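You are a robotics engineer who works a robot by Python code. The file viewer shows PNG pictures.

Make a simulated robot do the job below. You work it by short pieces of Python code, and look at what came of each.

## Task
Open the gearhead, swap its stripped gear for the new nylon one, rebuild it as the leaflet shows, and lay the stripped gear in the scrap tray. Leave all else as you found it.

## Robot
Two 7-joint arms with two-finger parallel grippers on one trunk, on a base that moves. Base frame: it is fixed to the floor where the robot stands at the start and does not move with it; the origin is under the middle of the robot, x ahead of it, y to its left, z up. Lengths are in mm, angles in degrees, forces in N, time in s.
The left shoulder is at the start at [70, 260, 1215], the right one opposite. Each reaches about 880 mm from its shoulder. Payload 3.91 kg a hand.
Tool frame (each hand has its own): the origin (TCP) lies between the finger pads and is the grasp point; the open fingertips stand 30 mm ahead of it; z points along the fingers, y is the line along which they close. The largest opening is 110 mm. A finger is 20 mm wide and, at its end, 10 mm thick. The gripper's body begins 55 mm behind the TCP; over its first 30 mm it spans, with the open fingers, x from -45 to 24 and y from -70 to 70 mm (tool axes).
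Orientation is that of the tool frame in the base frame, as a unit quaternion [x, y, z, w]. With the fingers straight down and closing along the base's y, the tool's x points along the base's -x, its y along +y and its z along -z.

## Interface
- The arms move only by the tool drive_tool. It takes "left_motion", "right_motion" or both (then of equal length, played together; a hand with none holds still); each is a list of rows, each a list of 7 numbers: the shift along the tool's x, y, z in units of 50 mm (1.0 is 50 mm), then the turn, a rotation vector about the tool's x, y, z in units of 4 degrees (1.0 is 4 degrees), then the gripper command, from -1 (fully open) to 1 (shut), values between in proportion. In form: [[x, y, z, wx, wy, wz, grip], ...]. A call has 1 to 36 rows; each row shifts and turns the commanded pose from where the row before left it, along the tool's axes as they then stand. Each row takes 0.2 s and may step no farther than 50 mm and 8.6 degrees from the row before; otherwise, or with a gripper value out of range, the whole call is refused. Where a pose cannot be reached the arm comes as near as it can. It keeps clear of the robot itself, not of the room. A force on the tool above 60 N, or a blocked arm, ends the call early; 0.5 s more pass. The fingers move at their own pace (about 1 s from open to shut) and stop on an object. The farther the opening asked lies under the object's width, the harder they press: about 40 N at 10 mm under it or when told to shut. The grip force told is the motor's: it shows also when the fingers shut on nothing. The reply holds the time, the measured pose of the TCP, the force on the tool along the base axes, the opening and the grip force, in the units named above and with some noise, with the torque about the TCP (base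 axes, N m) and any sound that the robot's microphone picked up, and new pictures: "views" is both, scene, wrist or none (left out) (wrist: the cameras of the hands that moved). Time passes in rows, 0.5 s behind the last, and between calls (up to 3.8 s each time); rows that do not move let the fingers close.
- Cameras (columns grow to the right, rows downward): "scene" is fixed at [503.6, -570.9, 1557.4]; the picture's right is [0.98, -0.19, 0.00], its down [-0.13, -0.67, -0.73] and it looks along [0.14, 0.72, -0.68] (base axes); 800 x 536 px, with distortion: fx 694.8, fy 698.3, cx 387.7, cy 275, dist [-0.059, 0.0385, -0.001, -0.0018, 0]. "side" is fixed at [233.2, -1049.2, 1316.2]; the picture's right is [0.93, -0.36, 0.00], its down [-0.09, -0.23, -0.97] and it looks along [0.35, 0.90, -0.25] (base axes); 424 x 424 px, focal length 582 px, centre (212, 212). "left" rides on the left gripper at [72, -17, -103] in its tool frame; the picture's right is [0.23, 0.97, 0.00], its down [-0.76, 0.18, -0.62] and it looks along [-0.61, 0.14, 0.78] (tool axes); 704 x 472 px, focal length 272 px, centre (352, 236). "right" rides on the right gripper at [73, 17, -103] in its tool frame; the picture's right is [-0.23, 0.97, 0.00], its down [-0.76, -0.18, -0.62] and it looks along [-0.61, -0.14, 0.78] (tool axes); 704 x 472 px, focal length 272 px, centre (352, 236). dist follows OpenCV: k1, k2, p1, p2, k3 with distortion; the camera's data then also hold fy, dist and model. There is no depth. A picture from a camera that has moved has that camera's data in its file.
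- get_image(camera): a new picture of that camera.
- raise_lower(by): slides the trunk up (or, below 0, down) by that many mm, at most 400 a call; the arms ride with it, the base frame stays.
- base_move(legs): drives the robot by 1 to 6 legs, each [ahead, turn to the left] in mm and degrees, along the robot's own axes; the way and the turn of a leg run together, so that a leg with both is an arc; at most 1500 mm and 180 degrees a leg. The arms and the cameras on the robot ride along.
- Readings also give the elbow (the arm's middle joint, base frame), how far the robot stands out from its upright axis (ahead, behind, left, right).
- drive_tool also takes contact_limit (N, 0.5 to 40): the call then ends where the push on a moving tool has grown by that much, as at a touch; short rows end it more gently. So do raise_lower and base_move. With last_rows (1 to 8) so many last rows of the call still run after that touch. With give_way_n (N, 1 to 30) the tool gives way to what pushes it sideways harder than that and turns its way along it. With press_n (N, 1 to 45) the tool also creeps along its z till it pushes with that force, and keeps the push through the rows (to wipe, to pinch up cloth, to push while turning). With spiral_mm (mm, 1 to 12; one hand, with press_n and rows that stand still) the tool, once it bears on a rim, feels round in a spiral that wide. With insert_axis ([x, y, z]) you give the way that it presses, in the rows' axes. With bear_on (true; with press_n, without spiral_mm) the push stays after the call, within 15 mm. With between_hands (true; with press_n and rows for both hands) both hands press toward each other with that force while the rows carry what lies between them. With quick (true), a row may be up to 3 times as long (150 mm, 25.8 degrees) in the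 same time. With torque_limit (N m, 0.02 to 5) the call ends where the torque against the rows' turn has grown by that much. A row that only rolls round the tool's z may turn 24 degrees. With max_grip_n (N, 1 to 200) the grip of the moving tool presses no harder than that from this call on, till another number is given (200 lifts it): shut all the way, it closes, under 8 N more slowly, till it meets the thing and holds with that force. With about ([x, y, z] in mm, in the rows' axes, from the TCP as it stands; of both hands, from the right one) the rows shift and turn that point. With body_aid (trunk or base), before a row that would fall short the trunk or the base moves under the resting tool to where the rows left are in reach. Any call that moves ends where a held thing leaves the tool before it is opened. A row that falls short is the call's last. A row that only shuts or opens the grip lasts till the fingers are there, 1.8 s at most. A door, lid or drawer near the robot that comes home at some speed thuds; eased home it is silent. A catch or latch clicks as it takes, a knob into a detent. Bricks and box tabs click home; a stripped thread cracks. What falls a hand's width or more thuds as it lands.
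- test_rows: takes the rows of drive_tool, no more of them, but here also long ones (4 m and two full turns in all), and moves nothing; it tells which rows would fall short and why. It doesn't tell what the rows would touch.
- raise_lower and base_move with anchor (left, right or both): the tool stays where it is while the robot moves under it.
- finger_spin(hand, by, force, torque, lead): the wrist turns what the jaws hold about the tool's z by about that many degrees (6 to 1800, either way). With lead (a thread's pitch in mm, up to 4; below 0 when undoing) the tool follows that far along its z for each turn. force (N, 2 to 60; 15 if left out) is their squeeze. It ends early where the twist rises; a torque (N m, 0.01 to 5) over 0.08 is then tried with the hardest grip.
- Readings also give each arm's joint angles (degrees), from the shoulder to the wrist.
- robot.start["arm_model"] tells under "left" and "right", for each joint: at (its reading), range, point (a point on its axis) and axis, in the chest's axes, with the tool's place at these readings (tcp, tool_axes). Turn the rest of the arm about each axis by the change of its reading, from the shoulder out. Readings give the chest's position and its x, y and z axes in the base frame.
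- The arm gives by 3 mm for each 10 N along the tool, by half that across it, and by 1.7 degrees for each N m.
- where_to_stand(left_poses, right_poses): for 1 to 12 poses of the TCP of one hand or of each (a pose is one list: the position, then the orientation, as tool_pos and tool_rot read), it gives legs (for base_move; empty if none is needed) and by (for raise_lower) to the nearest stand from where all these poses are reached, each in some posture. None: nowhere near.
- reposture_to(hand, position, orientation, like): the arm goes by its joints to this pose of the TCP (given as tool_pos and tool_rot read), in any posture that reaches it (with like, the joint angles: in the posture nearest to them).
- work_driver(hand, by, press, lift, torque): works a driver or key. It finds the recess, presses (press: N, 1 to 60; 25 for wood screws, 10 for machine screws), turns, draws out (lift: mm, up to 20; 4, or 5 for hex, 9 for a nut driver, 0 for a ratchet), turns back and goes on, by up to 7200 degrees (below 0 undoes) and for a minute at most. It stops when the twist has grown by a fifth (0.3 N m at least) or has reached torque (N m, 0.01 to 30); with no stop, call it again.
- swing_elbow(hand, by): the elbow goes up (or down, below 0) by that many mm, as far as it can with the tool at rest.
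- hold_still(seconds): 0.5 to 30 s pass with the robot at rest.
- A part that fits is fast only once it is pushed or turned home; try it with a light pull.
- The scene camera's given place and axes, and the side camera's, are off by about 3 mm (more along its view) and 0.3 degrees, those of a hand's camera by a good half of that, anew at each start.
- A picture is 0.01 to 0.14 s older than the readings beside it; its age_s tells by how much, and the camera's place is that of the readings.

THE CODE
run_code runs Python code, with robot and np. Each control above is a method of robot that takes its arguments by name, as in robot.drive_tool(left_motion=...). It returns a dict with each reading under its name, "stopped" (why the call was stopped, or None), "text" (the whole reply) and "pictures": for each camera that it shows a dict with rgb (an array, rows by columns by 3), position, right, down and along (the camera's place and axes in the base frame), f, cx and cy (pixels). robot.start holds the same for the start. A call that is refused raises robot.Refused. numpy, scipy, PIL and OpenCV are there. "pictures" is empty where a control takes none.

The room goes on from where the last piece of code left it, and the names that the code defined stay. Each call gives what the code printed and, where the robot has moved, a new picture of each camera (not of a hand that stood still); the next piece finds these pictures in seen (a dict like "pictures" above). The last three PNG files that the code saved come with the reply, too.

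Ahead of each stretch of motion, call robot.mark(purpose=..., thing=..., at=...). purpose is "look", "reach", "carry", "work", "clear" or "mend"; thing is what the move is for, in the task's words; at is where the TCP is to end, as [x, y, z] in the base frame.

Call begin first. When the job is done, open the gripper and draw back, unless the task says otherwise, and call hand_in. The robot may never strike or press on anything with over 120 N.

Request:
begin()

```text
The code runs in /workdir/runs/start0.
clock: 0.0
left_tool_pos: [582.2, 188.8, 1108.6]
left_tool_rot: [0.001, 1.0, -0.001, 0.0]
left_force: [0.3, -0.8, 0.4]
left_moment: [-0.03, 0.01, 0.02]
left_width: 109.9
left_grip_force: 0.1
left_joint angles: [117.7, 18.2, -110.1, 81.2, -83.6, 27.5, 149.9]
left_elbow: [402.2, 353.9, 1376.1]
right_tool_pos: [355.1, -152.8, 1140.3]
right_tool_rot: [-0.001, 1.0, 0.001, 0.0]
right_force: [0.0, 0.0, 0.2]
right_moment: [0.02, 0.0, 0.02]
right_width: 110.1
right_grip_force: 0.1
right_joint angles: [121.9, 26.2, -83.9, 136.0, -81.7, 34.1, -156.0]
right_elbow: [366.7, -399.3, 1405.5]
trunk travel left (down, up): [-725.0, 215.0]
robot x, y, heading: [-2.6, -0.4, 0.2]
stands out: [635.0, 284.0, 429.0, 467.0]
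chest position: [0.8, -0.3, 1214.6]
chest axes: [[1.0, 0.0, -0.0002], [0.0, 1.0, 0.0], [0.0002, 0.0, 1.0]]
at 0 s; pictures: scene, right, left, side
```

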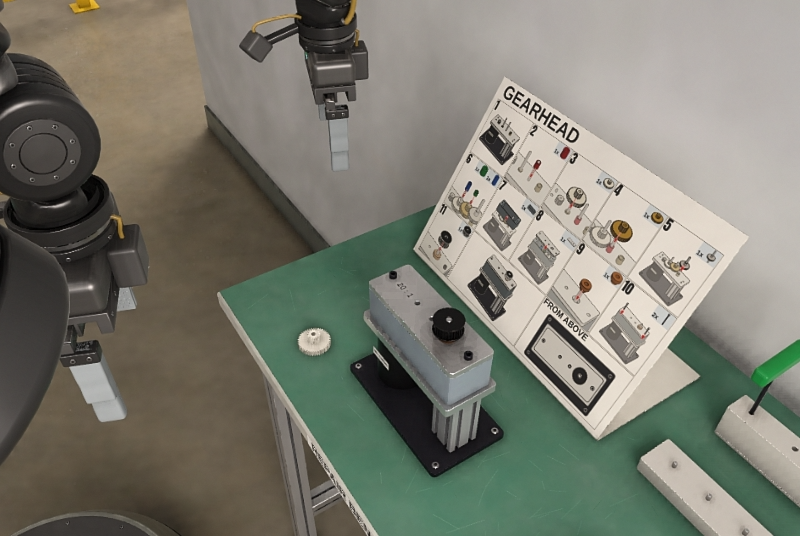

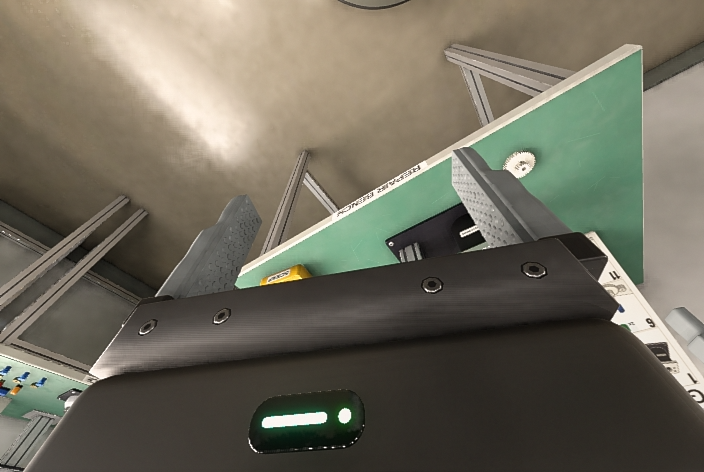

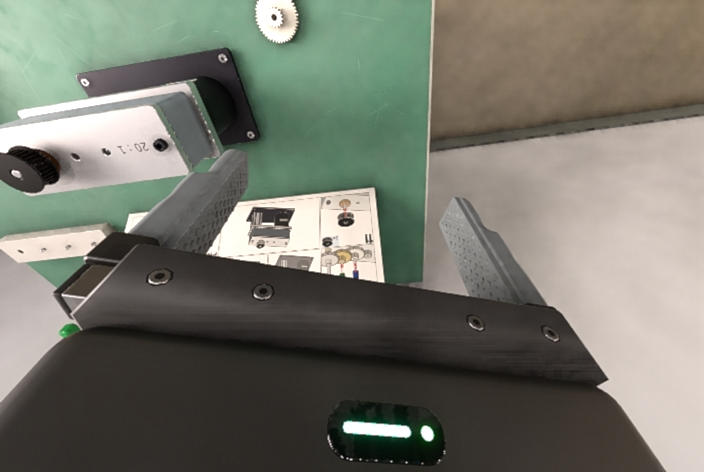

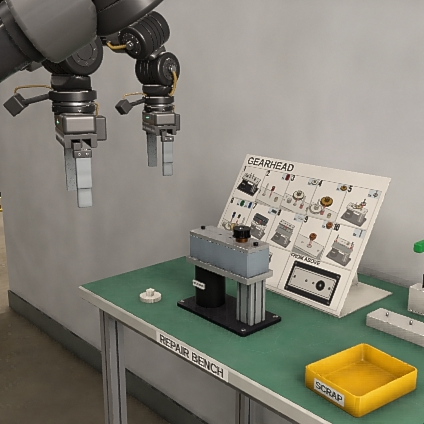

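```python
from PIL import Image
import cv2, os
print(robot.start.keys())
print(robot.start['text'] if 'text' in robot.start else '')
for k,v in robot.start['pictures'].items():
    print(k,{a:(b if a!='rgb' else b.shape) for a,b in v.items()})
print(robot.start['arm_model'])
def crop(p,box,s,name):
    im=Image.fromarray(p['rgb'] if isinstance(p,dict) else p).crop(box)
    im=im.resize((int(im.width*s),int(im.height*s)),Image.LANCZOS); im.save(name)
S0=robot.start['pictures']
crop(S0['scene'],(400,60,760,450),3.5,'a.png')
crop(S0['scene'],(280,240,540,490),4.5,'b.png')
print(os.getcwd(), os.listdir('.'))
```

```text
dict_keys(['stopped', 'text', 'clock', 'left_tool_pos', 'left_tool_rot', 'left_force', 'left_moment', 'left_width', 'left_grip_force', 'left_joint angles', 'left_elbow', 'right_tool_pos', 'right_tool_rot', 'right_force', 'right_moment', 'right_width', 'right_grip_force', 'right_joint angles', 'right_elbow', 'trunk travel left (down, up)', 'robot x, y, heading', 'stands out', 'chest position', 'chest axes', 'pictures', 'arm_model'])
clock: 0.0
left_tool_pos: [582.2, 188.8, 1108.6]
left_tool_rot: [0.001, 1.0, -0.001, 0.0]
left_force: [0.3, -0.8, 0.4]
left_moment: [-0.03, 0.01, 0.02]
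left_width: 109.9
left_grip_force: 0.1
left_joint angles: [117.7, 18.2, -110.1, 81.2, -83.6, 27.5, 149.9]
left_elbow: [402.2, 353.9, 1376.1]
right_tool_pos: [355.1, -152.8, 1140.3]
right_tool_rot: [-0.001, 1.0, 0.001, 0.0]
right_force: [0.0, 0.0, 0.2]
right_moment: [0.02, 0.0, 0.02]
right_width: 110.1
right_grip_force: 0.1
right_joint angles: [121.9, 26.2, -83.9, 136.0, -81.7, 34.1, -156.0]
right_elbow: [366.7, -399.3, 1405.5]
trunk travel left (down, up): [-725.0, 215.0]
robot x, y, heading: [-2.6, -0.4, 0.2]
stands out: [635.0, 284.0, 429.0, 467.0]
chest position: [0.8, -0.3, 1214.6]
chest axes: [[1.0, 0.0, -0.0002], [0.0, 1.0, 0.0], [0.0002, 0.0, 1.0]]
scene {'position': array([ 503.6, -570.9, 1557.4]), 'right': array([ 0.981 , -0.1938,  0.    ]), 'down': array([-0.1317, -0.6668, -0.7335]), 'along': array([ 0.1422,  0.7196, -0.6796]), 'f': 694.8, 'cx': 387.7, 'cy': 275.0, 'fy': 698.3, 'dist': array([-0.059 ,  0.0385, -0.001 , -0.0018,  0.    ]), 'model': 'radial', 'age_s': 0.039, 'rgb': (536, 800, 3)}
right {'position': array([ 280.9, -137.5, 1243.4]), 'right': array([0.2266, 0.974 , 0.0011]), 'down': array([ 0.7611, -0.1778,  0.6239]), 'along': array([ 0.6078, -0.1405, -0.7815]), 'f': 271.5, 'cx': 352.0, 'cy': 236.0, 'age_s': 0.046, 'rgb': (472, 704, 3)}
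left {'position': array([ 508.3,  172.7, 1211.4]), 'right': array([-2.261e-01,  9.740e-01, -4.000e-04]), 'down': array([0.7618, 0.1772, 0.6231]), 'along': array([ 0.607 ,  0.1406, -0.7822]), 'f': 271.5, 'cx': 352.0, 'cy': 236.0, 'age_s': 0.024, 'rgb': (472, 704, 3)}
side {'position': array([  233.2, -1049.2,  1316.2]), 'right': array([ 0.9335, -0.3585,  0.    ]), 'down': array([-0.0896, -0.2332, -0.9683]), 'along': array([ 0.3472,  0.9039, -0.2498]), 'f': 582.5, 'cx': 212.0, 'cy': 212.0, 'age_s': 0.025, 'rgb': (424, 424, 3)}
{'left': {'at': [117.7, 18.22, -110.08, 81.21, -83.65, 27.51, 149.87], 'range': [[-66.0, 170.0], [-23.0, 147.0], [-147.0, 147.0], [2.0, 144.0], [-84.0, 84.0], [-115.0, 115.0], [-172.0, 172.0]], 'point': [[69.8, 187.8, 0.1], [69.8, 260.2, 0.1], [165.2, 295.7, 50.2], [401.0, 350.8, 162.0], [550.8, 171.1, 153.6], [581.8, 189.1, 84.9], [581.8, 189.1, 29.9]], 'axis': [[0.0, -1.0, 0.0], [-0.465, 0.0, 0.8853], [-0.8409, -0.3127, -0.4417], [0.3417, 0.326, -0.8814], [-0.7669, -0.4453, -0.4621], [-0.502, 0.8649, -0.0002], [-0.0002, 0.0001, 1.0]], 'slides': [False, False, False, False, False, False, False], 'tcp': [581.9, 189.0, -105.1], 'tool_axes': [[-1.0, 0.0, -0.0002], [0.0, 1.0, -0.0001], [0.0002, -0.0001, -1.0]]}, 'right': {'at': [121.93, 26.16, -83.88, 136.03, -81.74, 34.09, -155.98], 'range': [[-66.0, 170.0], [-23.0, 147.0], [-147.0, 147.0], [2.0, 144.0], [-84.0, 84.0], [-115.0, 115.0], [-172.0, 172.0]], 'point': [[69.8, -187.8, 0.1], [69.8, -260.1, 0.1], [156.2, -310.2, 54.0], [367.8, -399.3, 189.8], [314.8, -171.4, 179.8], [354.6, -153.7, 115.7], [354.7, -153.6, 60.7]], 'axis': [[0.0, -1.0, 0.0], [0.5291, 0.0, -0.8486], [0.7617, -0.4409, 0.4749], [-0.5659, -0.0957, 0.8189], [0.7559, 0.3362, 0.5617], [-0.407, 0.9134, 0.001], [0.0009, 0.0015, -1.0]], 'slides':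 [False, False, False, False, False, False, False], 'tcp': [354.8, -153.4, -74.3], 'tool_axes': [[-1.0, 0.0, -0.0009], [0.0, 1.0, 0.0015], [0.0009, 0.0015, -1.0]]}}
/workdir/runs/start0 ['now.json', '.link', '.new', 'a.png', '.mark', '.shown', 'printed.txt', 'pics', 'b.png']
at 0 s; pictures: a.png, b.png
```

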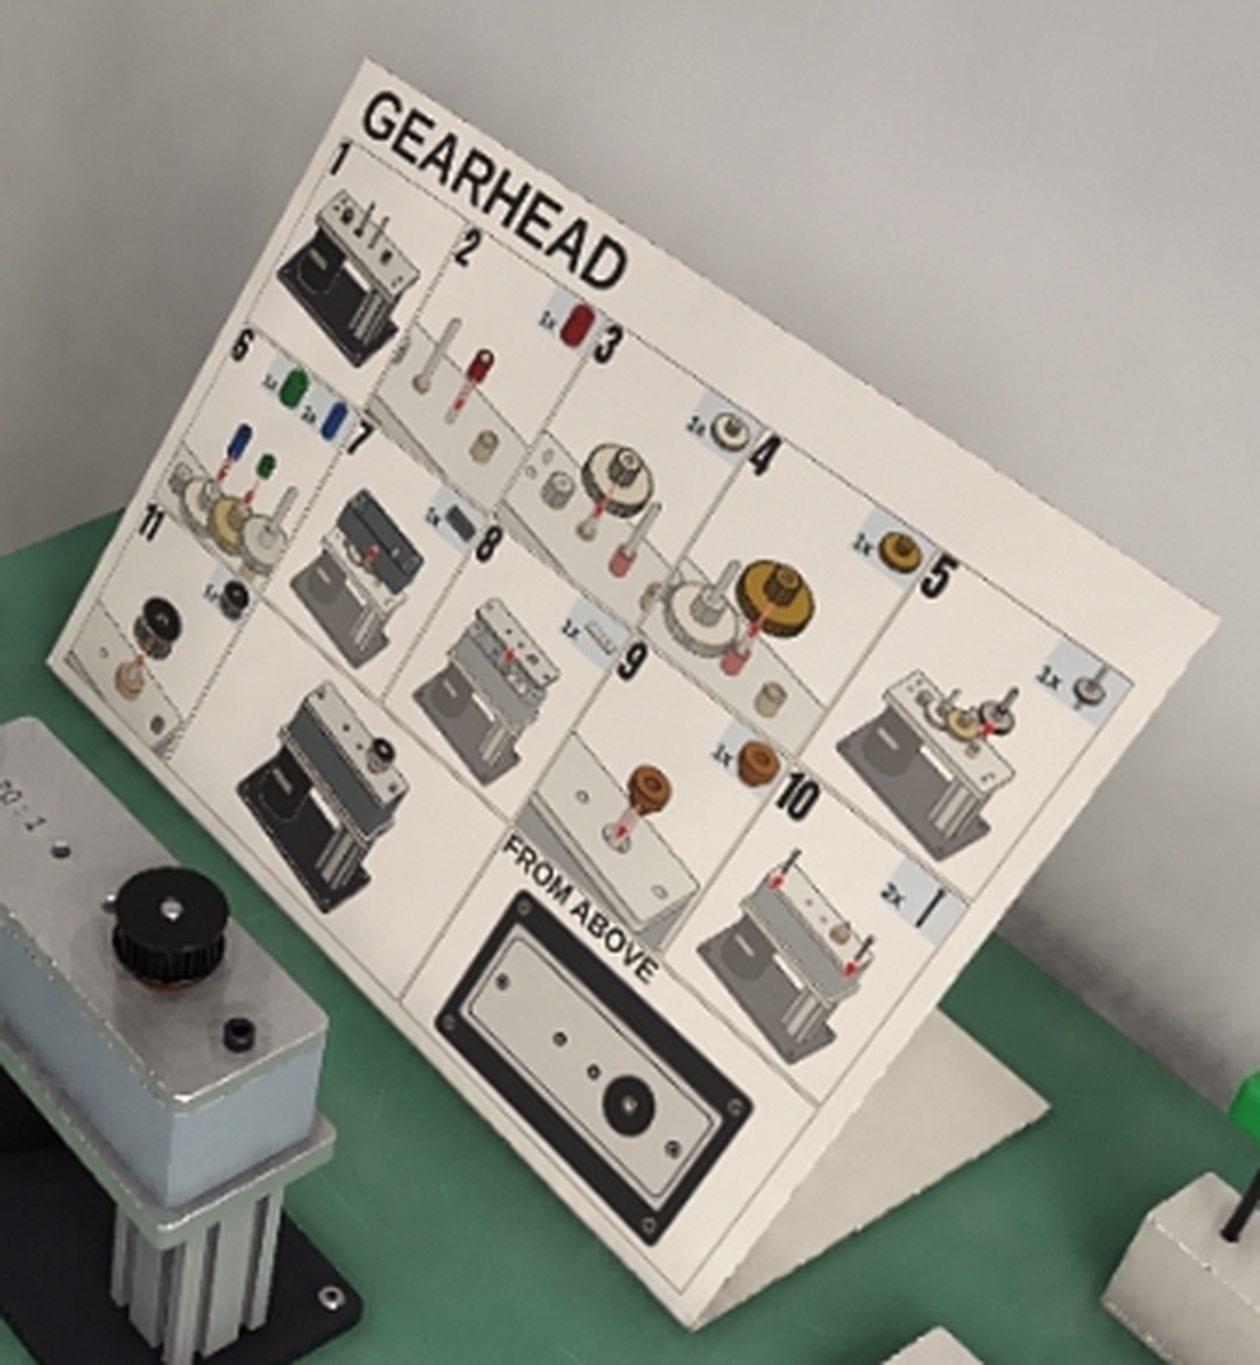

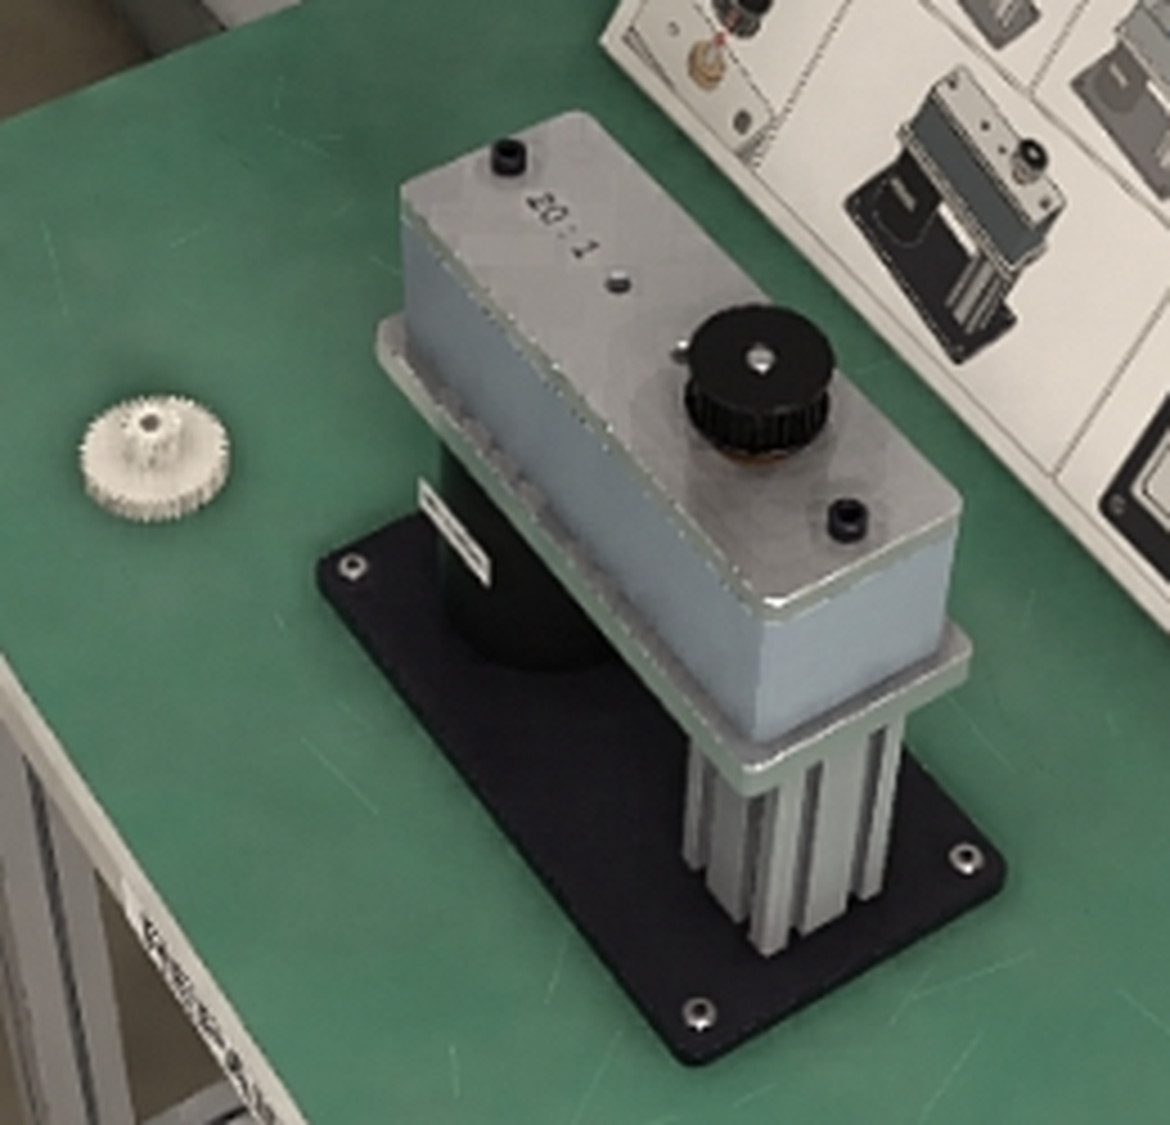

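```python
r=robot.get_image(camera='scene')
print(r.keys()); print(r['text'])
def grab(cam,n=6):
    ims=[]
    for i in range(n):
        r=robot.get_image(camera=cam); p=r['pictures'][cam]; ims.append(p['rgb'].astype(np.float32))
    p=dict(p); p['rgb']=np.clip(np.mean(ims,0)+0.5,0,255).astype(np.uint8); return p
SC=grab('scene',8); SD=grab('side',8); L0=grab('left',6); R0=grab('right',6)
src=np.float32([[504,77],[749,236],[598,440],[413,249]])
W,H=1600,1200
M=cv2.getPerspectiveTransform(src,np.float32([[0,0],[W,0],[W,H],[0,H]]))
Image.fromarray(cv2.warpPerspective(SC['rgb'],M,(W,H),flags=cv2.INTER_CUBIC)).save('a.png')
crop(SD,(60,130,424,424),4,'b.png')
crop(SC,(600,320,800,536),5,'c.png')
```

```text
dict_keys(['stopped', 'text', 'taken', 'pictures'])
taken
at 0 s; pictures: a.png, b.png, c.png
```

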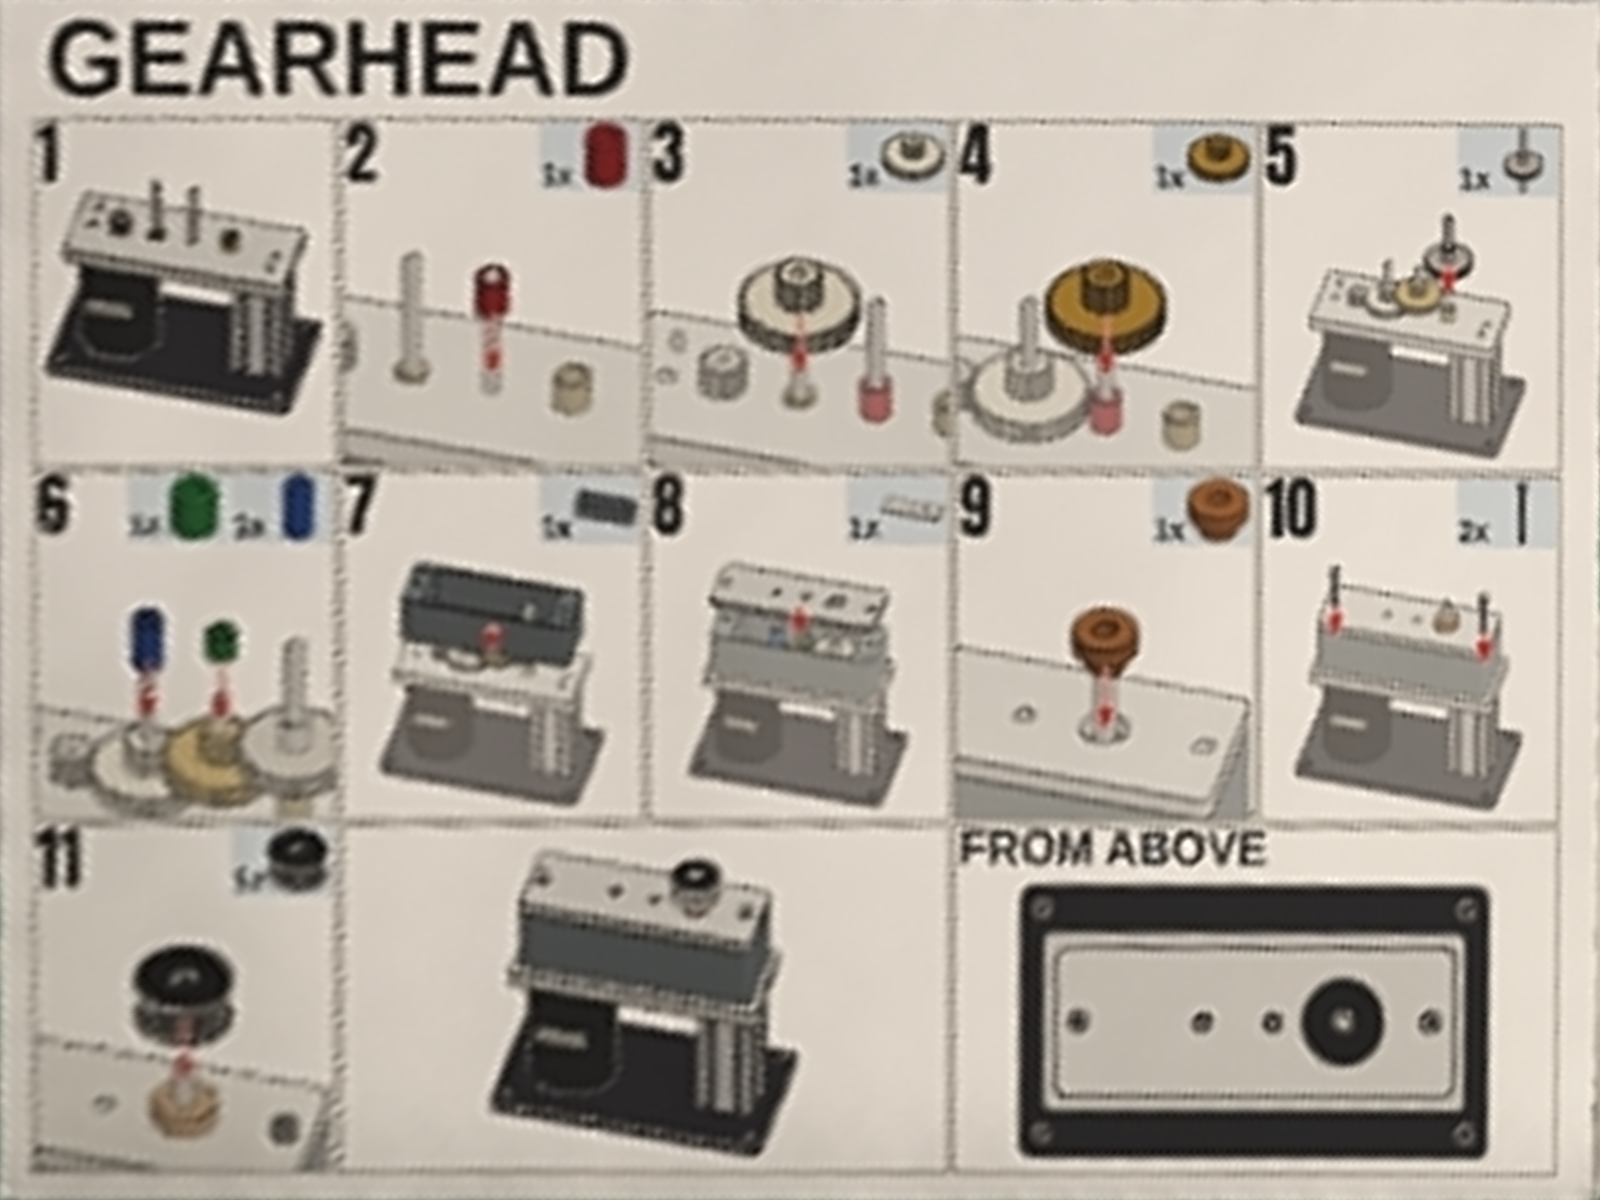

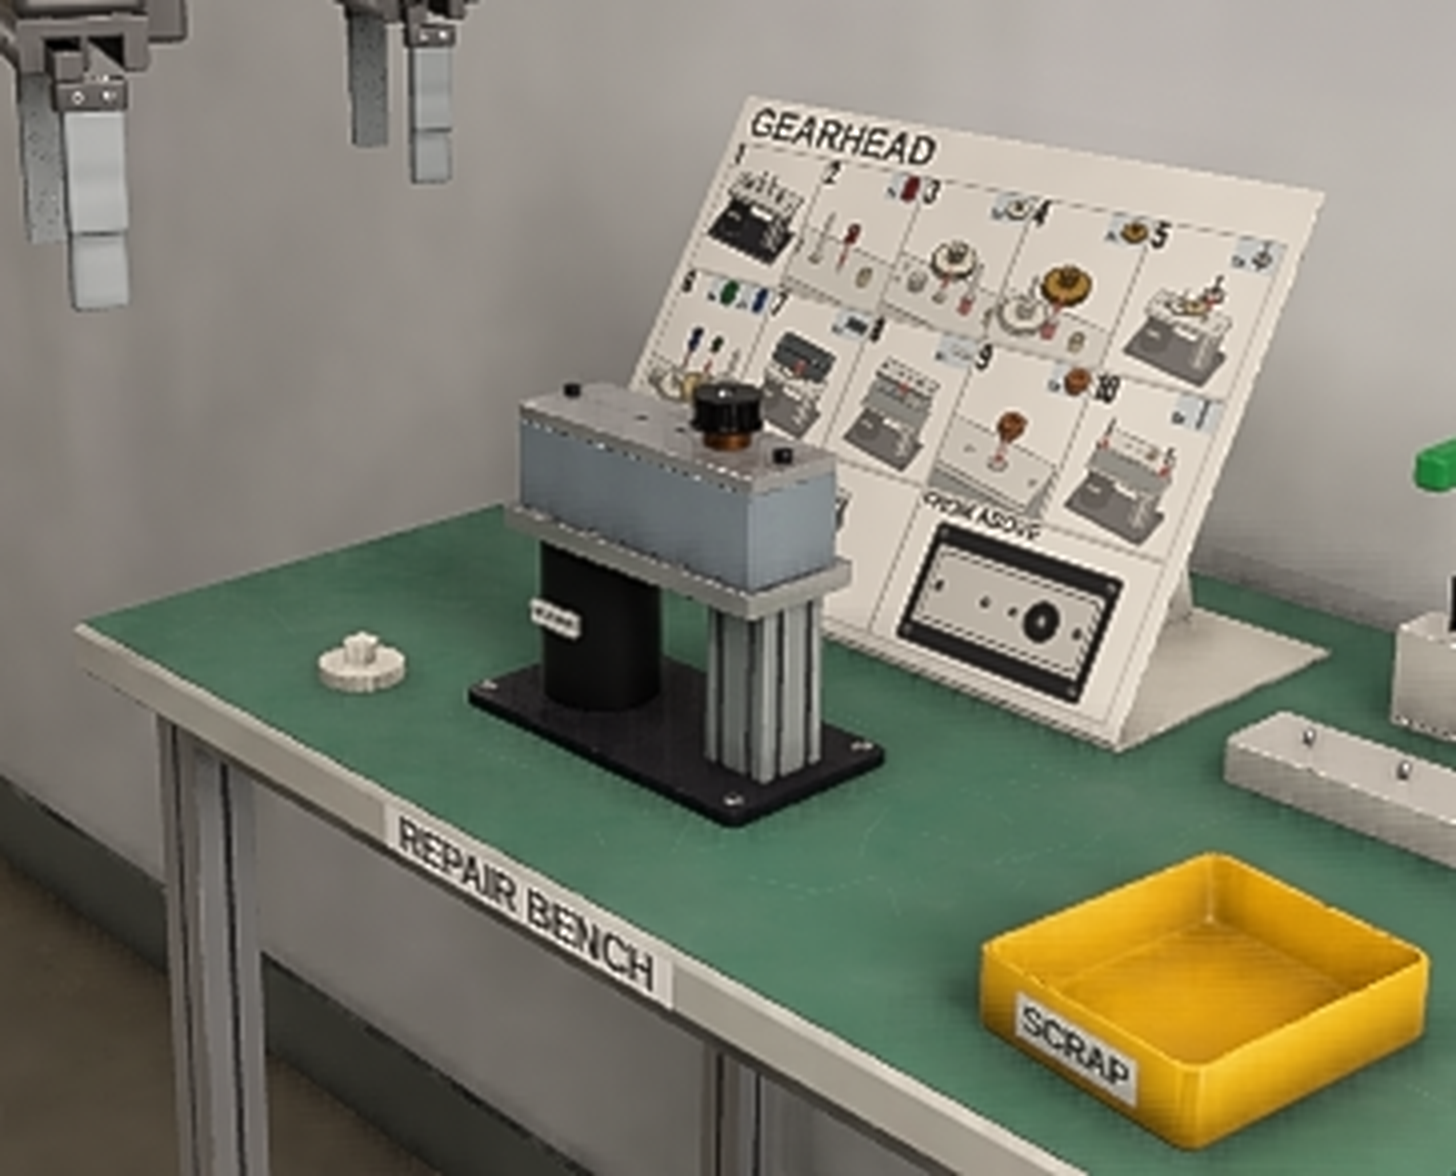

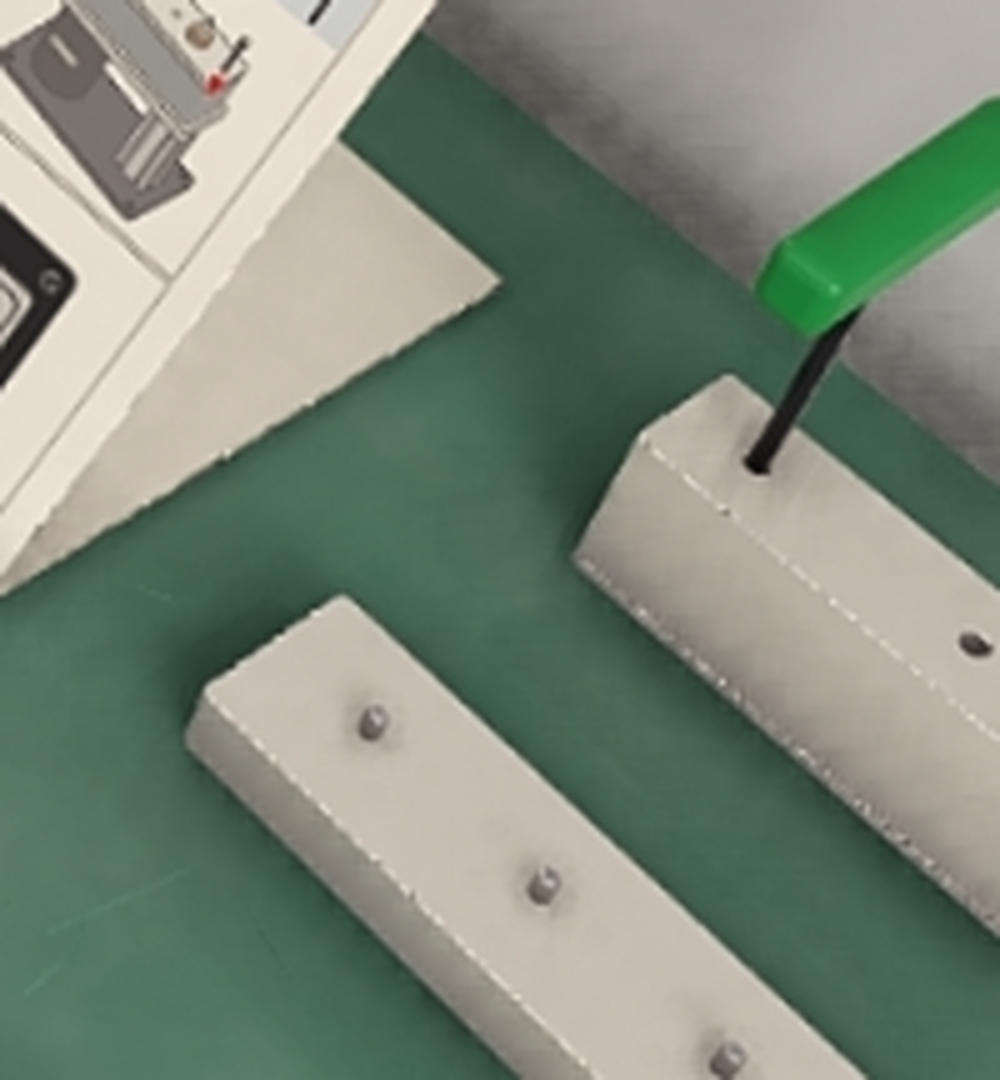

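```python
from scipy.spatial.transform import Rotation as Rot
np.set_printoptions(precision=2,suppress=True,linewidth=160)
def KD(p):
    K=np.array([[p['f'],0,p['cx']],[0,p.get('fy',p['f']),p['cy']],[0,0,1.]]); D=np.array(p.get('dist',np.zeros(5)),float); return K,D
def camR(p):
    R=np.array([p['right'],p['down'],p['along']],float); u,_,v=np.linalg.svd(R); return u@v
def ray(p,uv):
    K,D=KD(p); n=cv2.undistortPoints(np.array([[uv]],float),K,D)[0,0]
    d=camR(p).T@np.array([n[0],n[1],1.]); return np.array(p['position'],float),d/np.linalg.norm(d)
def proj(p,X):
    K,D=KD(p); X=np.atleast_2d(np.array(X,float)); Xc=(X-np.array(p['position']))@camR(p).T
    uv=cv2.projectPoints(Xc,np.zeros(3),np.zeros(3),K,D)[0][:,0]; return uv if len(uv)>1 else uv[0]
def onz(p,uv,z):
    o,d=ray(p,uv); return o+d*(z-o[2])/d[2]
def tri(*obs):
    A=np.zeros((3,3));b=np.zeros(3)
    for p,uv in obs:
        o,d=ray(p,uv); P=np.eye(3)-np.outer(d,d); A+=P;b+=P@o
    X=np.linalg.solve(A,b)
    return X,[np.round(proj(p,X)-np.array(uv),1) for p,uv in obs]
from PIL import ImageDraw
def zoom(p,box,s,name,pts=None,step=10,gamma=1.0):
    # pixel-centre convention: pixel (i,j) centre has coordinate (i,j)
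    a=p['rgb'] if isinstance(p,dict) else p
    if gamma!=1: a=(255*(a/255.)**gamma).astype(np.uint8)
    im=Image.fromarray(a).crop(box); im=im.resize((int(im.width*s),int(im.height*s)),Image.BICUBIC)
    d=ImageDraw.Draw(im)
    for x in range((box[0]//step+1)*step,box[2],step):
        X=(x-box[0]+.5)*s; d.line([X,0,X,8],fill=(255,255,0)); d.text((X+2,8),str(x),fill=(255,255,0))
    for y in range((box[1]//step+1)*step,box[3],step):
        Y=(y-box[1]+.5)*s; d.line([0,Y,8,Y],fill=(255,255,0)); d.text((10,Y-5),str(y),fill=(255,255,0))
    if pts is not None:
        for q in np.atleast_2d(pts):
            X=(q[0]-box[0]+.5)*s;Y=(q[1]-box[1]+.5)*s; d.ellipse([X-1.5,Y-1.5,X+1.5,Y+1.5],fill=(255,0,0))
    im.save(name)
def unz(box,s,X,Y): return (box[0]+X/s-.5, box[1]+Y/s-.5)
zoom(SC,(340,255,520,485),6,'a.png',gamma=0.7)
zoom(SD,(165,210,295,345),10,'b.png',gamma=0.7)
zoom(L0,(0,0,320,280),4.5,'c.png',gamma=0.7,step=20)
```

```text
at 0 s; pictures: a.png, b.png, c.png
```

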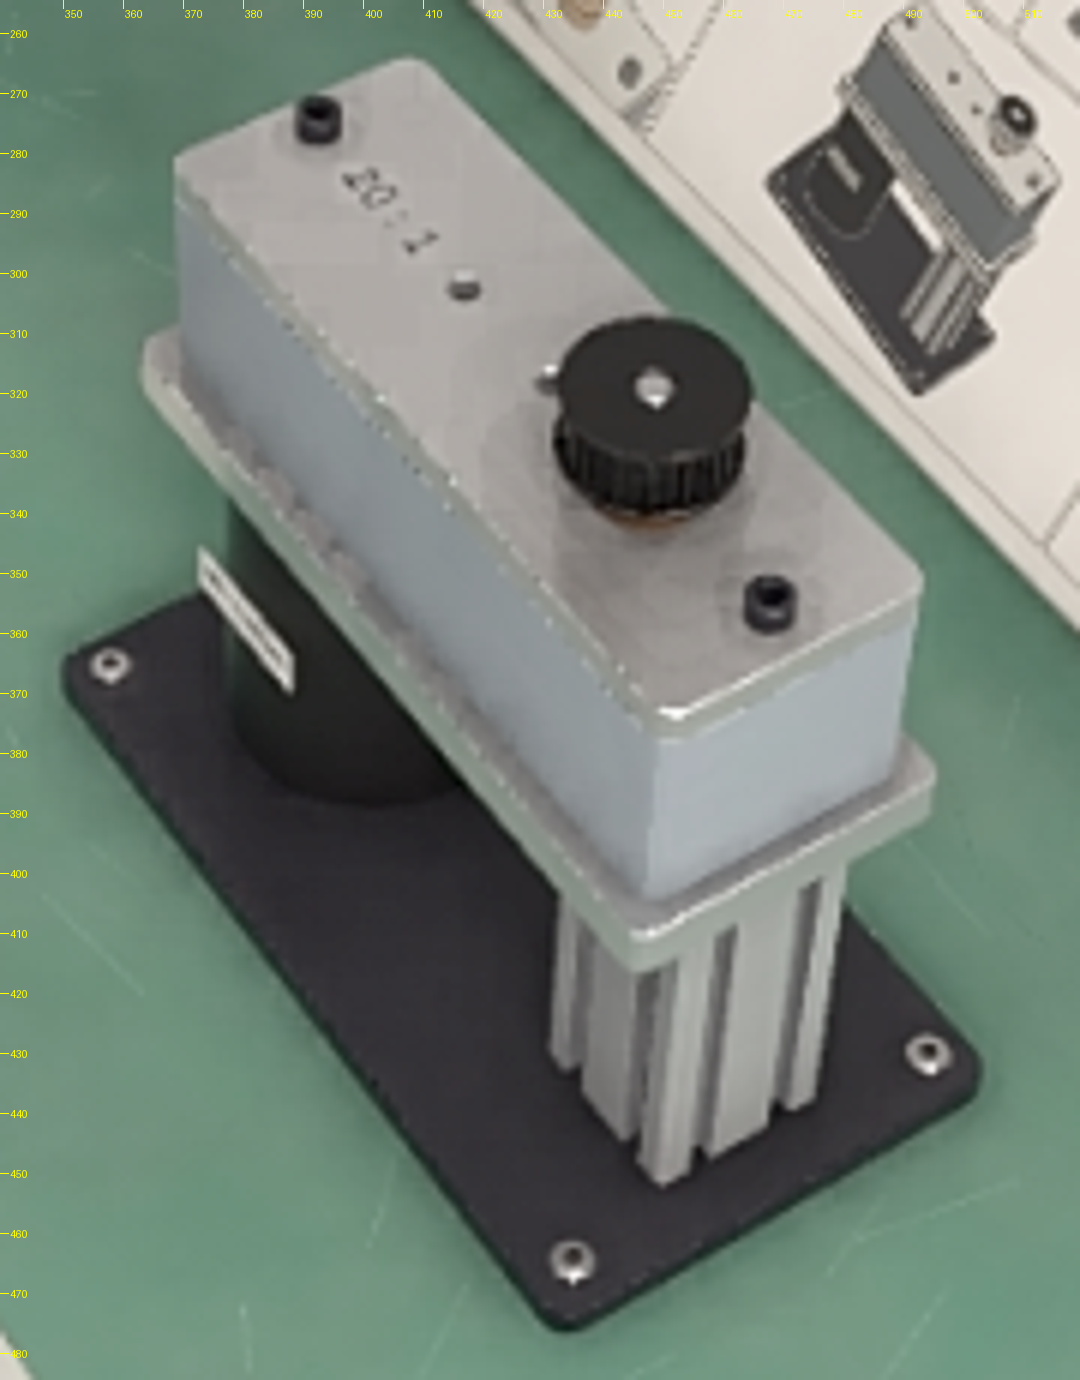

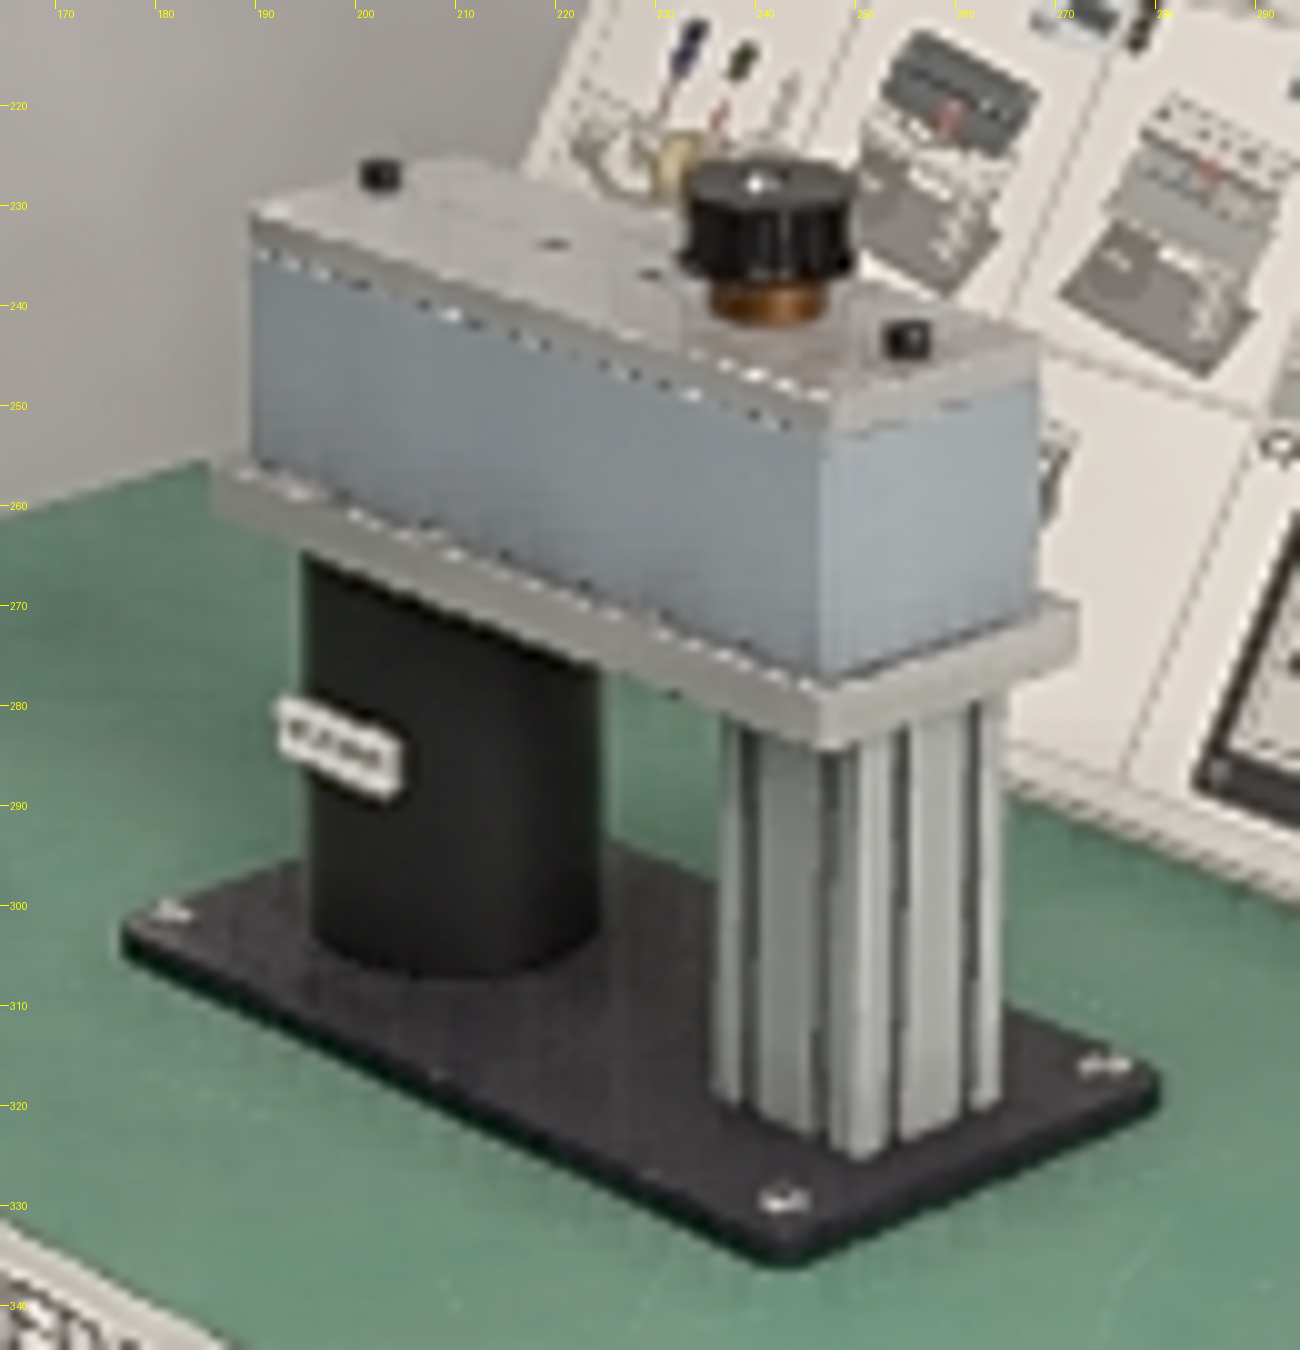

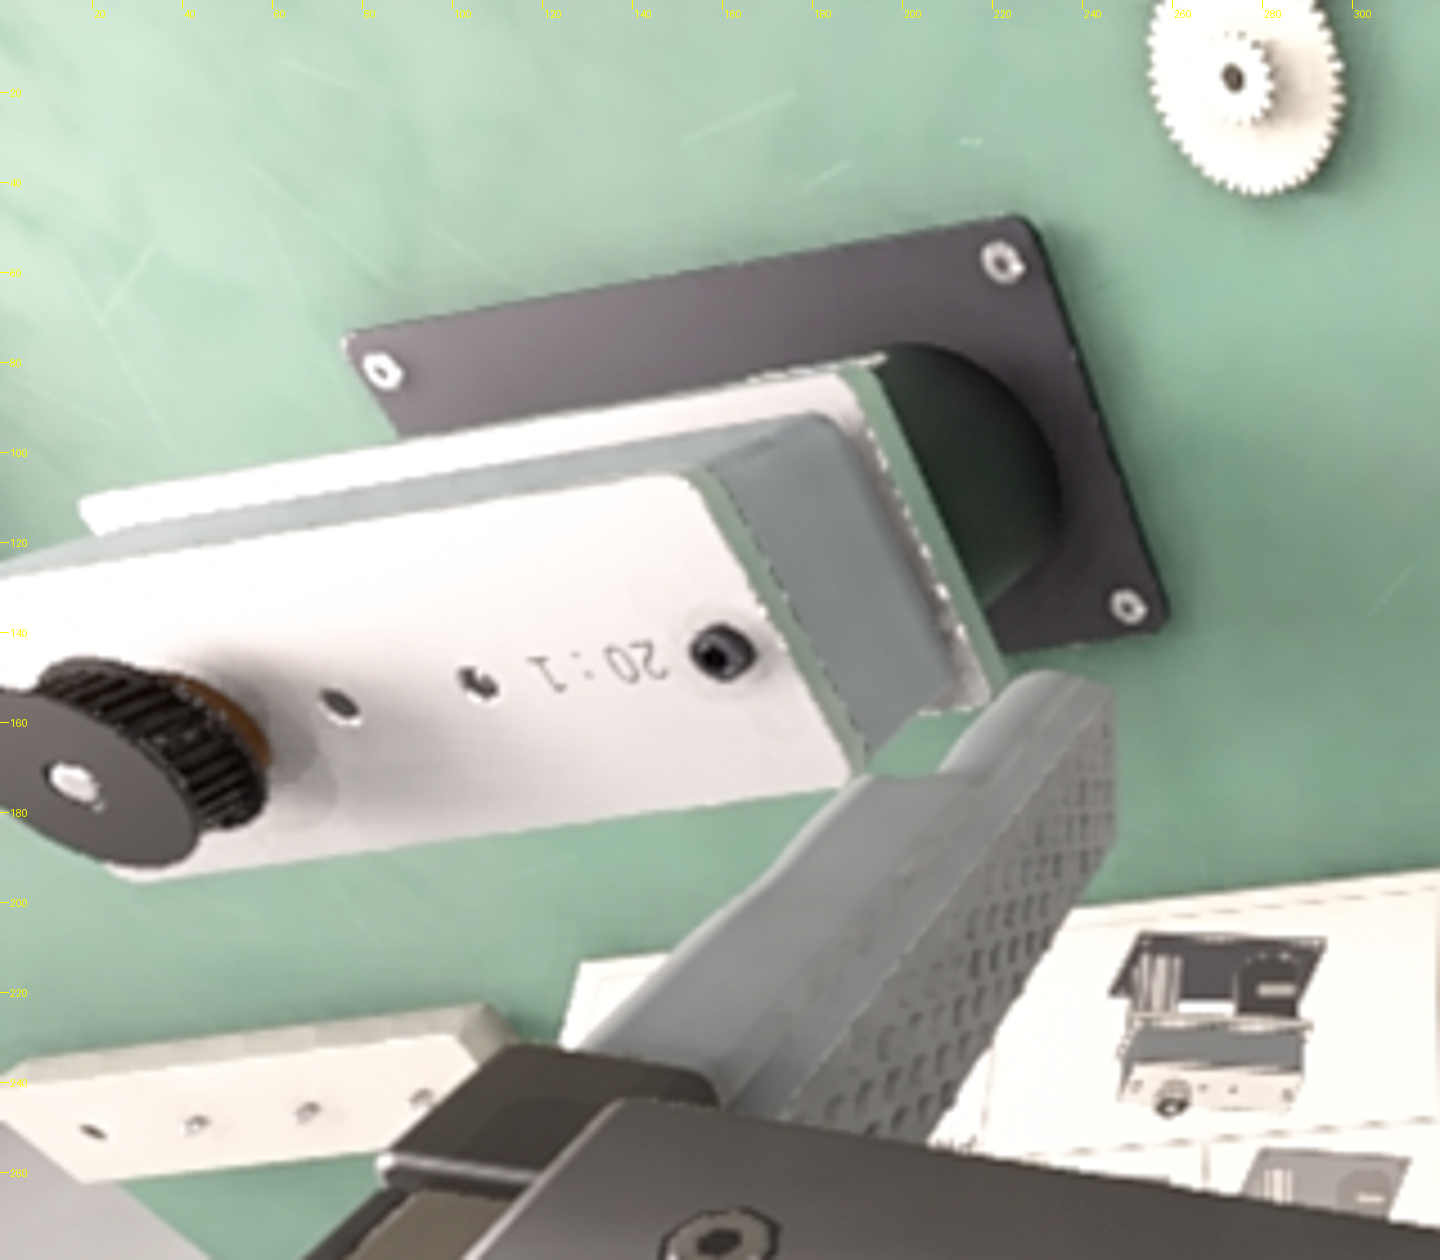

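```python
bs=(340,255);bd=(165,210);bl=(0,0)
s_=lambda X,Y:unz(bs,6,X,Y); d_=lambda X,Y:unz(bd,10,X,Y); l_=lambda X,Y:unz(bl,4.5,X,Y)
OB={
'screw1':[(SC,s_(318,113)),(SD,d_(380,167)),(L0,l_(712,657))],
'screw2':[(SC,s_(771,594)),(SD,d_(907,330))],
'holeA':[(SC,s_(464,286)),(SD,d_(553,243)),(L0,l_(478,684))],
'holeB':[(SC,s_(548,378)),(SD,d_(652,274)),(L0,l_(340,706))],
'shaft':[(SC,s_(654,387)),(SD,d_(769,183)),(L0,l_(72,781))],
'b1':[(SC,s_(110,664)),(SD,d_(171,910)),(L0,l_(1002,262))],
'b2':[(SC,s_(573,1259)),(SD,d_(785,1198)),(L0,l_(381,372))],
'b3':[(SC,s_(928,1052)),(SD,d_(1104,1062))],
'gear':[(SC,unz((280,240),4.5,149,423)),(SD,unz((60,130),4,362,637)),(L0,l_(1233,77))],
}
for k,o in OB.items():
    X,e=tri(*o); print(k,X,e, '| SC+SD',tri(*o[:2])[0], '| SC+L', tri(o[0],o[2])[0] if len(o)>2 else '')
c=lambda X,Y:unz((600,320),5,X,Y); d4=lambda X,Y:unz((60,130),4,X,Y)
print('pin1',tri((SC,c(374,712)),(SD,d4(1309,729))))
print('pin2',tri((SC,c(546,875)),(SD,d4(1404,763))))
print('table corner',tri((SC,(218,293)),(SD,d4(75,626))))
print('leaf br',tri((SC,(598,440)),(SD,d4(1117,750))))
print('leaf tr',tri((SC,(749,236)),(SD,d4(1325,193))))
print('leaf tl',tri((SC,(504,77)),(SD,d4(749,96))))
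print('leaf foot',tri((SC,c(502,283)),(SD,d4(1329,653))))
print('rack corner',tri((SC,c(207,690)),(SD,d4(1226,742))),tri((SC,c(343,595)),(SD,d4(1285,712))))
print('keyblock corner',tri((SC,c(643,435)),(SD,d4(1397,627))))
```

```text
screw1 [627.31  33.14 988.13] [array([-1.3,  0.4]), array([-0.3,  0.4]), array([-0.2,  3.1])] | SC+SD [628.47  33.27 988.69] | SC+L [627.1   33.24 987.41]
screw2 [ 682.81 -106.26  988.46] [array([-0.7, -0.2]), array([0.4, 0. ])] | SC+SD [ 682.81 -106.26  988.46] | SC+L 
holeA [646.26 -15.29 983.01] [array([-1.5,  0.5]), array([-0.3,  0.5]), array([-0.2,  3.4])] | SC+SD [647.45 -15.49 983.94] | SC+L [646.08 -15.25 982.06]
holeB [656.53 -42.54 983.28] [array([-1.4,  0.4]), array([-0.2,  0.5]), array([-0.2,  2.8])] | SC+SD [657.52 -42.69 984.11] | SC+L [656.47 -42.57 982.42]
shaft [ 667.89  -72.05 1008.39] [array([-1.6,  0.7]), array([-0.3,  0.6]), array([-0.2,  3.7])] | SC+SD [ 669.17  -71.88 1009.29] | SC+L [ 667.69  -71.98 1007.53]
b1 [579.48  31.29 831.75] [array([-1.5, -0.3]), array([-0.3,  0.5]), array([-0.4,  2.5])] | SC+SD [580.44  29.65 833.19] | SC+L [579.32  31.34 830.07]
b2 [ 644.96 -137.22  830.88] [array([-1.7, -0. ]), array([-0.3,  0.6]), array([-0.1,  2.5])] | SC+SD [ 645.98 -138.1   832.26] | SC+L [ 644.86 -137.42  829.46]
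b3 [ 729.86 -104.7   831.78] [array([-0.9, -0.2]), array([0.6, 0. ])] | SC+SD [ 729.86 -104.7   831.78] | SC+L 
gear [526.9   90.43 843.2 ] [array([-0.7, -0.7]), array([-0.6,  0.6]), array([-0.9,  2.5])] | SC+SD [527.49  86.53 845.81] | SC+L [526.24  90.81 840.98]
pin1 (array([ 918.47, -203.31,  851.32]), [array([-0.7, -0.1]), array([ 0.4, -0. ])])
pin2 (array([ 936.64, -249.96,  850.93]), [array([-1. , -0.2]), array([ 0.6, -0.1])])
table corner (array([395.55, 220.68, 820.64]), [array([-0.8, -0.3]), array([0.5, 0.2])])
leaf br (array([ 854.78, -139.94,  823.66]), [array([-1.3, -0.3]), array([ 0.8, -0. ])])
leaf tr (array([ 995.29,  -87.63, 1086.67]), [array([-1.1, -0.1]), array([ 0.6, -0.1])])
leaf tl (array([ 847.73,  303.05, 1088.52]), [array([0.1, 0. ]), array([-0.1, -0. ])])
leaf foot (array([1033.49,  -73.48,  823.66]), [array([-1. , -0.2]), array([ 0.6, -0.1])])
rack corner (array([ 886.76, -183.95,  841.54]), [array([-1.5, -0.3]), array([ 0.9, -0. ])]) (array([ 931.65, -167.63,  843.34]), [array([-0.5, -0.1]), array([ 0.3, -0. ])])
keyblock corner (array([1006.36, -157.65,  874.27]), [array([-1.7, -0.3]), array([ 1. , -0.1])])
at 0 s; pictures: none, as the robot has not moved
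```

```python
O=np.array([655.,-36.5,0]); TH=np.radians(21.3)
U=np.array([np.cos(TH),np.sin(TH),0]); V=np.array([-np.sin(TH),np.cos(TH),0]); Z=np.array([0,0,1.])
def B(u,v,z): return O+U*u+V*v+Z*z
def b(X): X=np.array(X,float)-O; return np.array([X@U,X@V,X@Z]).T
for k,o in OB.items(): print(k,b(tri(*o)[0]))
ZT=822
print('tray bottom corners',[b(onz(SD,d4(*q),ZT)) for q in [(982,1022),(1195,1152),(1427,1030)]])
print('tray top corners',[b(onz(SD,d4(*q),ZT+38)) for q in [(982,948),(1195,1070),(1428,955),(1212,853)]])
print('front edge',[b(onz(SD,d4(*q),ZT)) for q in [(75,626),(700,965),(1090,1174)]])
print('key hole',b(onz(SC,c(757,467),874)),'hole2',b(onz(SC,c(975,643),874)))
print('rack pins',[b(onz(SC,c(*q),842)) for q in [(371,730),(542,892),(726,1066)]])
print('rack in left',[b(onz(L0,l_(*q),842)) for q in [(420,1100),(305,1115),(195,1128),(93,1132),(88,1183),(455,1035)]])
print('table R0',[b(onz(R0,q,ZT)) for q in [(641,45),(643,285),(238,273)]])
print('legs R0',[b(onz(R0,q,0)) for q in [(450,50),(305,152),(125,198),(145,212)]])
print('base rim R0',[onz(R0,q,z) for z in (0,150,300) for q in [(340,0),(375,9),(410,0)]])
print('base rim SC',[onz(SC,q,z) for z in (0,150,300) for q in [(10,530),(80,512),(150,518),(182,535)]])
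zoom(R0,(0,0,704,330),2.2,'a.png',step=20)
zoom(SC,(0,380,400,536),3,'b.png',step=20,gamma=.6)
```

```text
screw1 [ -0.5   74.95 988.13]
screw2 [  0.57 -75.09 988.46]
holeA [ -0.44  22.93 983.01]
holeB [ -0.77  -6.18 983.28]
shaft [  -0.91  -37.8  1008.39]
b1 [-45.73  90.59 831.75]
b2 [-45.94 -90.19 830.88]
b3 [ 44.97 -90.74 831.78]
gear [-73.25 164.79 843.2 ]
tray bottom corners [array([ -98.79, -281.08,  822.  ]), array([-110.62, -387.64,  822.  ]), array([  25.7, -402.3,  822. ])]
tray top corners [array([-107.79, -286.42,  860.  ]), array([-119.07, -390.55,  860.  ]), array([  14.76, -405.16,  860.  ]), array([  25.38, -301.38,  860.  ])]
front edge [array([-150.23,  332.67,  822.  ]), array([-150.4 , -174.88,  822.  ]), array([-149.24, -370.24,  822.  ])]
key hole [ 300.65 -263.3   874.  ] hole2 [ 301.44 -322.92  874.  ]
rack pins [array([ 187.88, -252.13,  842.  ]), array([ 187.93, -302.53,  842.  ]), array([ 188.04, -352.82,  842.  ])]
rack in left [array([ 182.5 , -253.76,  842.  ]), array([ 183.03, -305.07,  842.  ]), array([ 182.91, -354.52,  842.  ]), array([ 178.93, -397.23,  842.  ]), array([ 203.83, -424.98,  842.  ]), array([ 155.18, -216.97,  842.  ])]
table R0 [array([-156.01,  331.3 ,  822.  ]), array([395.46, 327.61, 822.  ]), array([-164.02, -416.76,  822.  ])]
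legs R0 [array([-99.57, 297.97,   0.  ]), array([-107.06, -414.59,    0.  ]), array([ -452.81, -1358.78,     0.  ]), array([ -344.29, -1356.32,     0.  ])]
base rim R0 [array([ 221.05, -164.77,    0.  ]), array([272.04, -51.02,   0.  ]), array([275.92,  71.13,   0.  ]), array([ 228.27, -161.48,  150.  ]), array([273.11, -61.45, 150.  ]), array([276.52,  45.96, 150.  ]), array([ 235.49, -158.19,  300.  ]), array([274.18, -71.88, 300.  ]), array([277.12,  20.79, 300.  ])]
base rim SC [array([-230.05,  375.03,    0.  ]), array([-69.75, 392.57,   0.  ]), array([ 99.63, 345.03,   0.  ]), array([176.53, 286.46,  -0.  ]), array([-159.39,  283.93,  150.  ]), array([-14.53, 299.78, 150.  ]), array([138.54, 256.81, 150.  ]), array([208.03, 203.88, 150.  ]), array([-88.73, 192.82, 300.  ]), array([ 40.69, 206.98, 300.  ]), array([177.44, 168.6 , 300.  ]), array([239.53, 121.31, 300.  ])]
at 0 s; pictures: a.png, b.png
```

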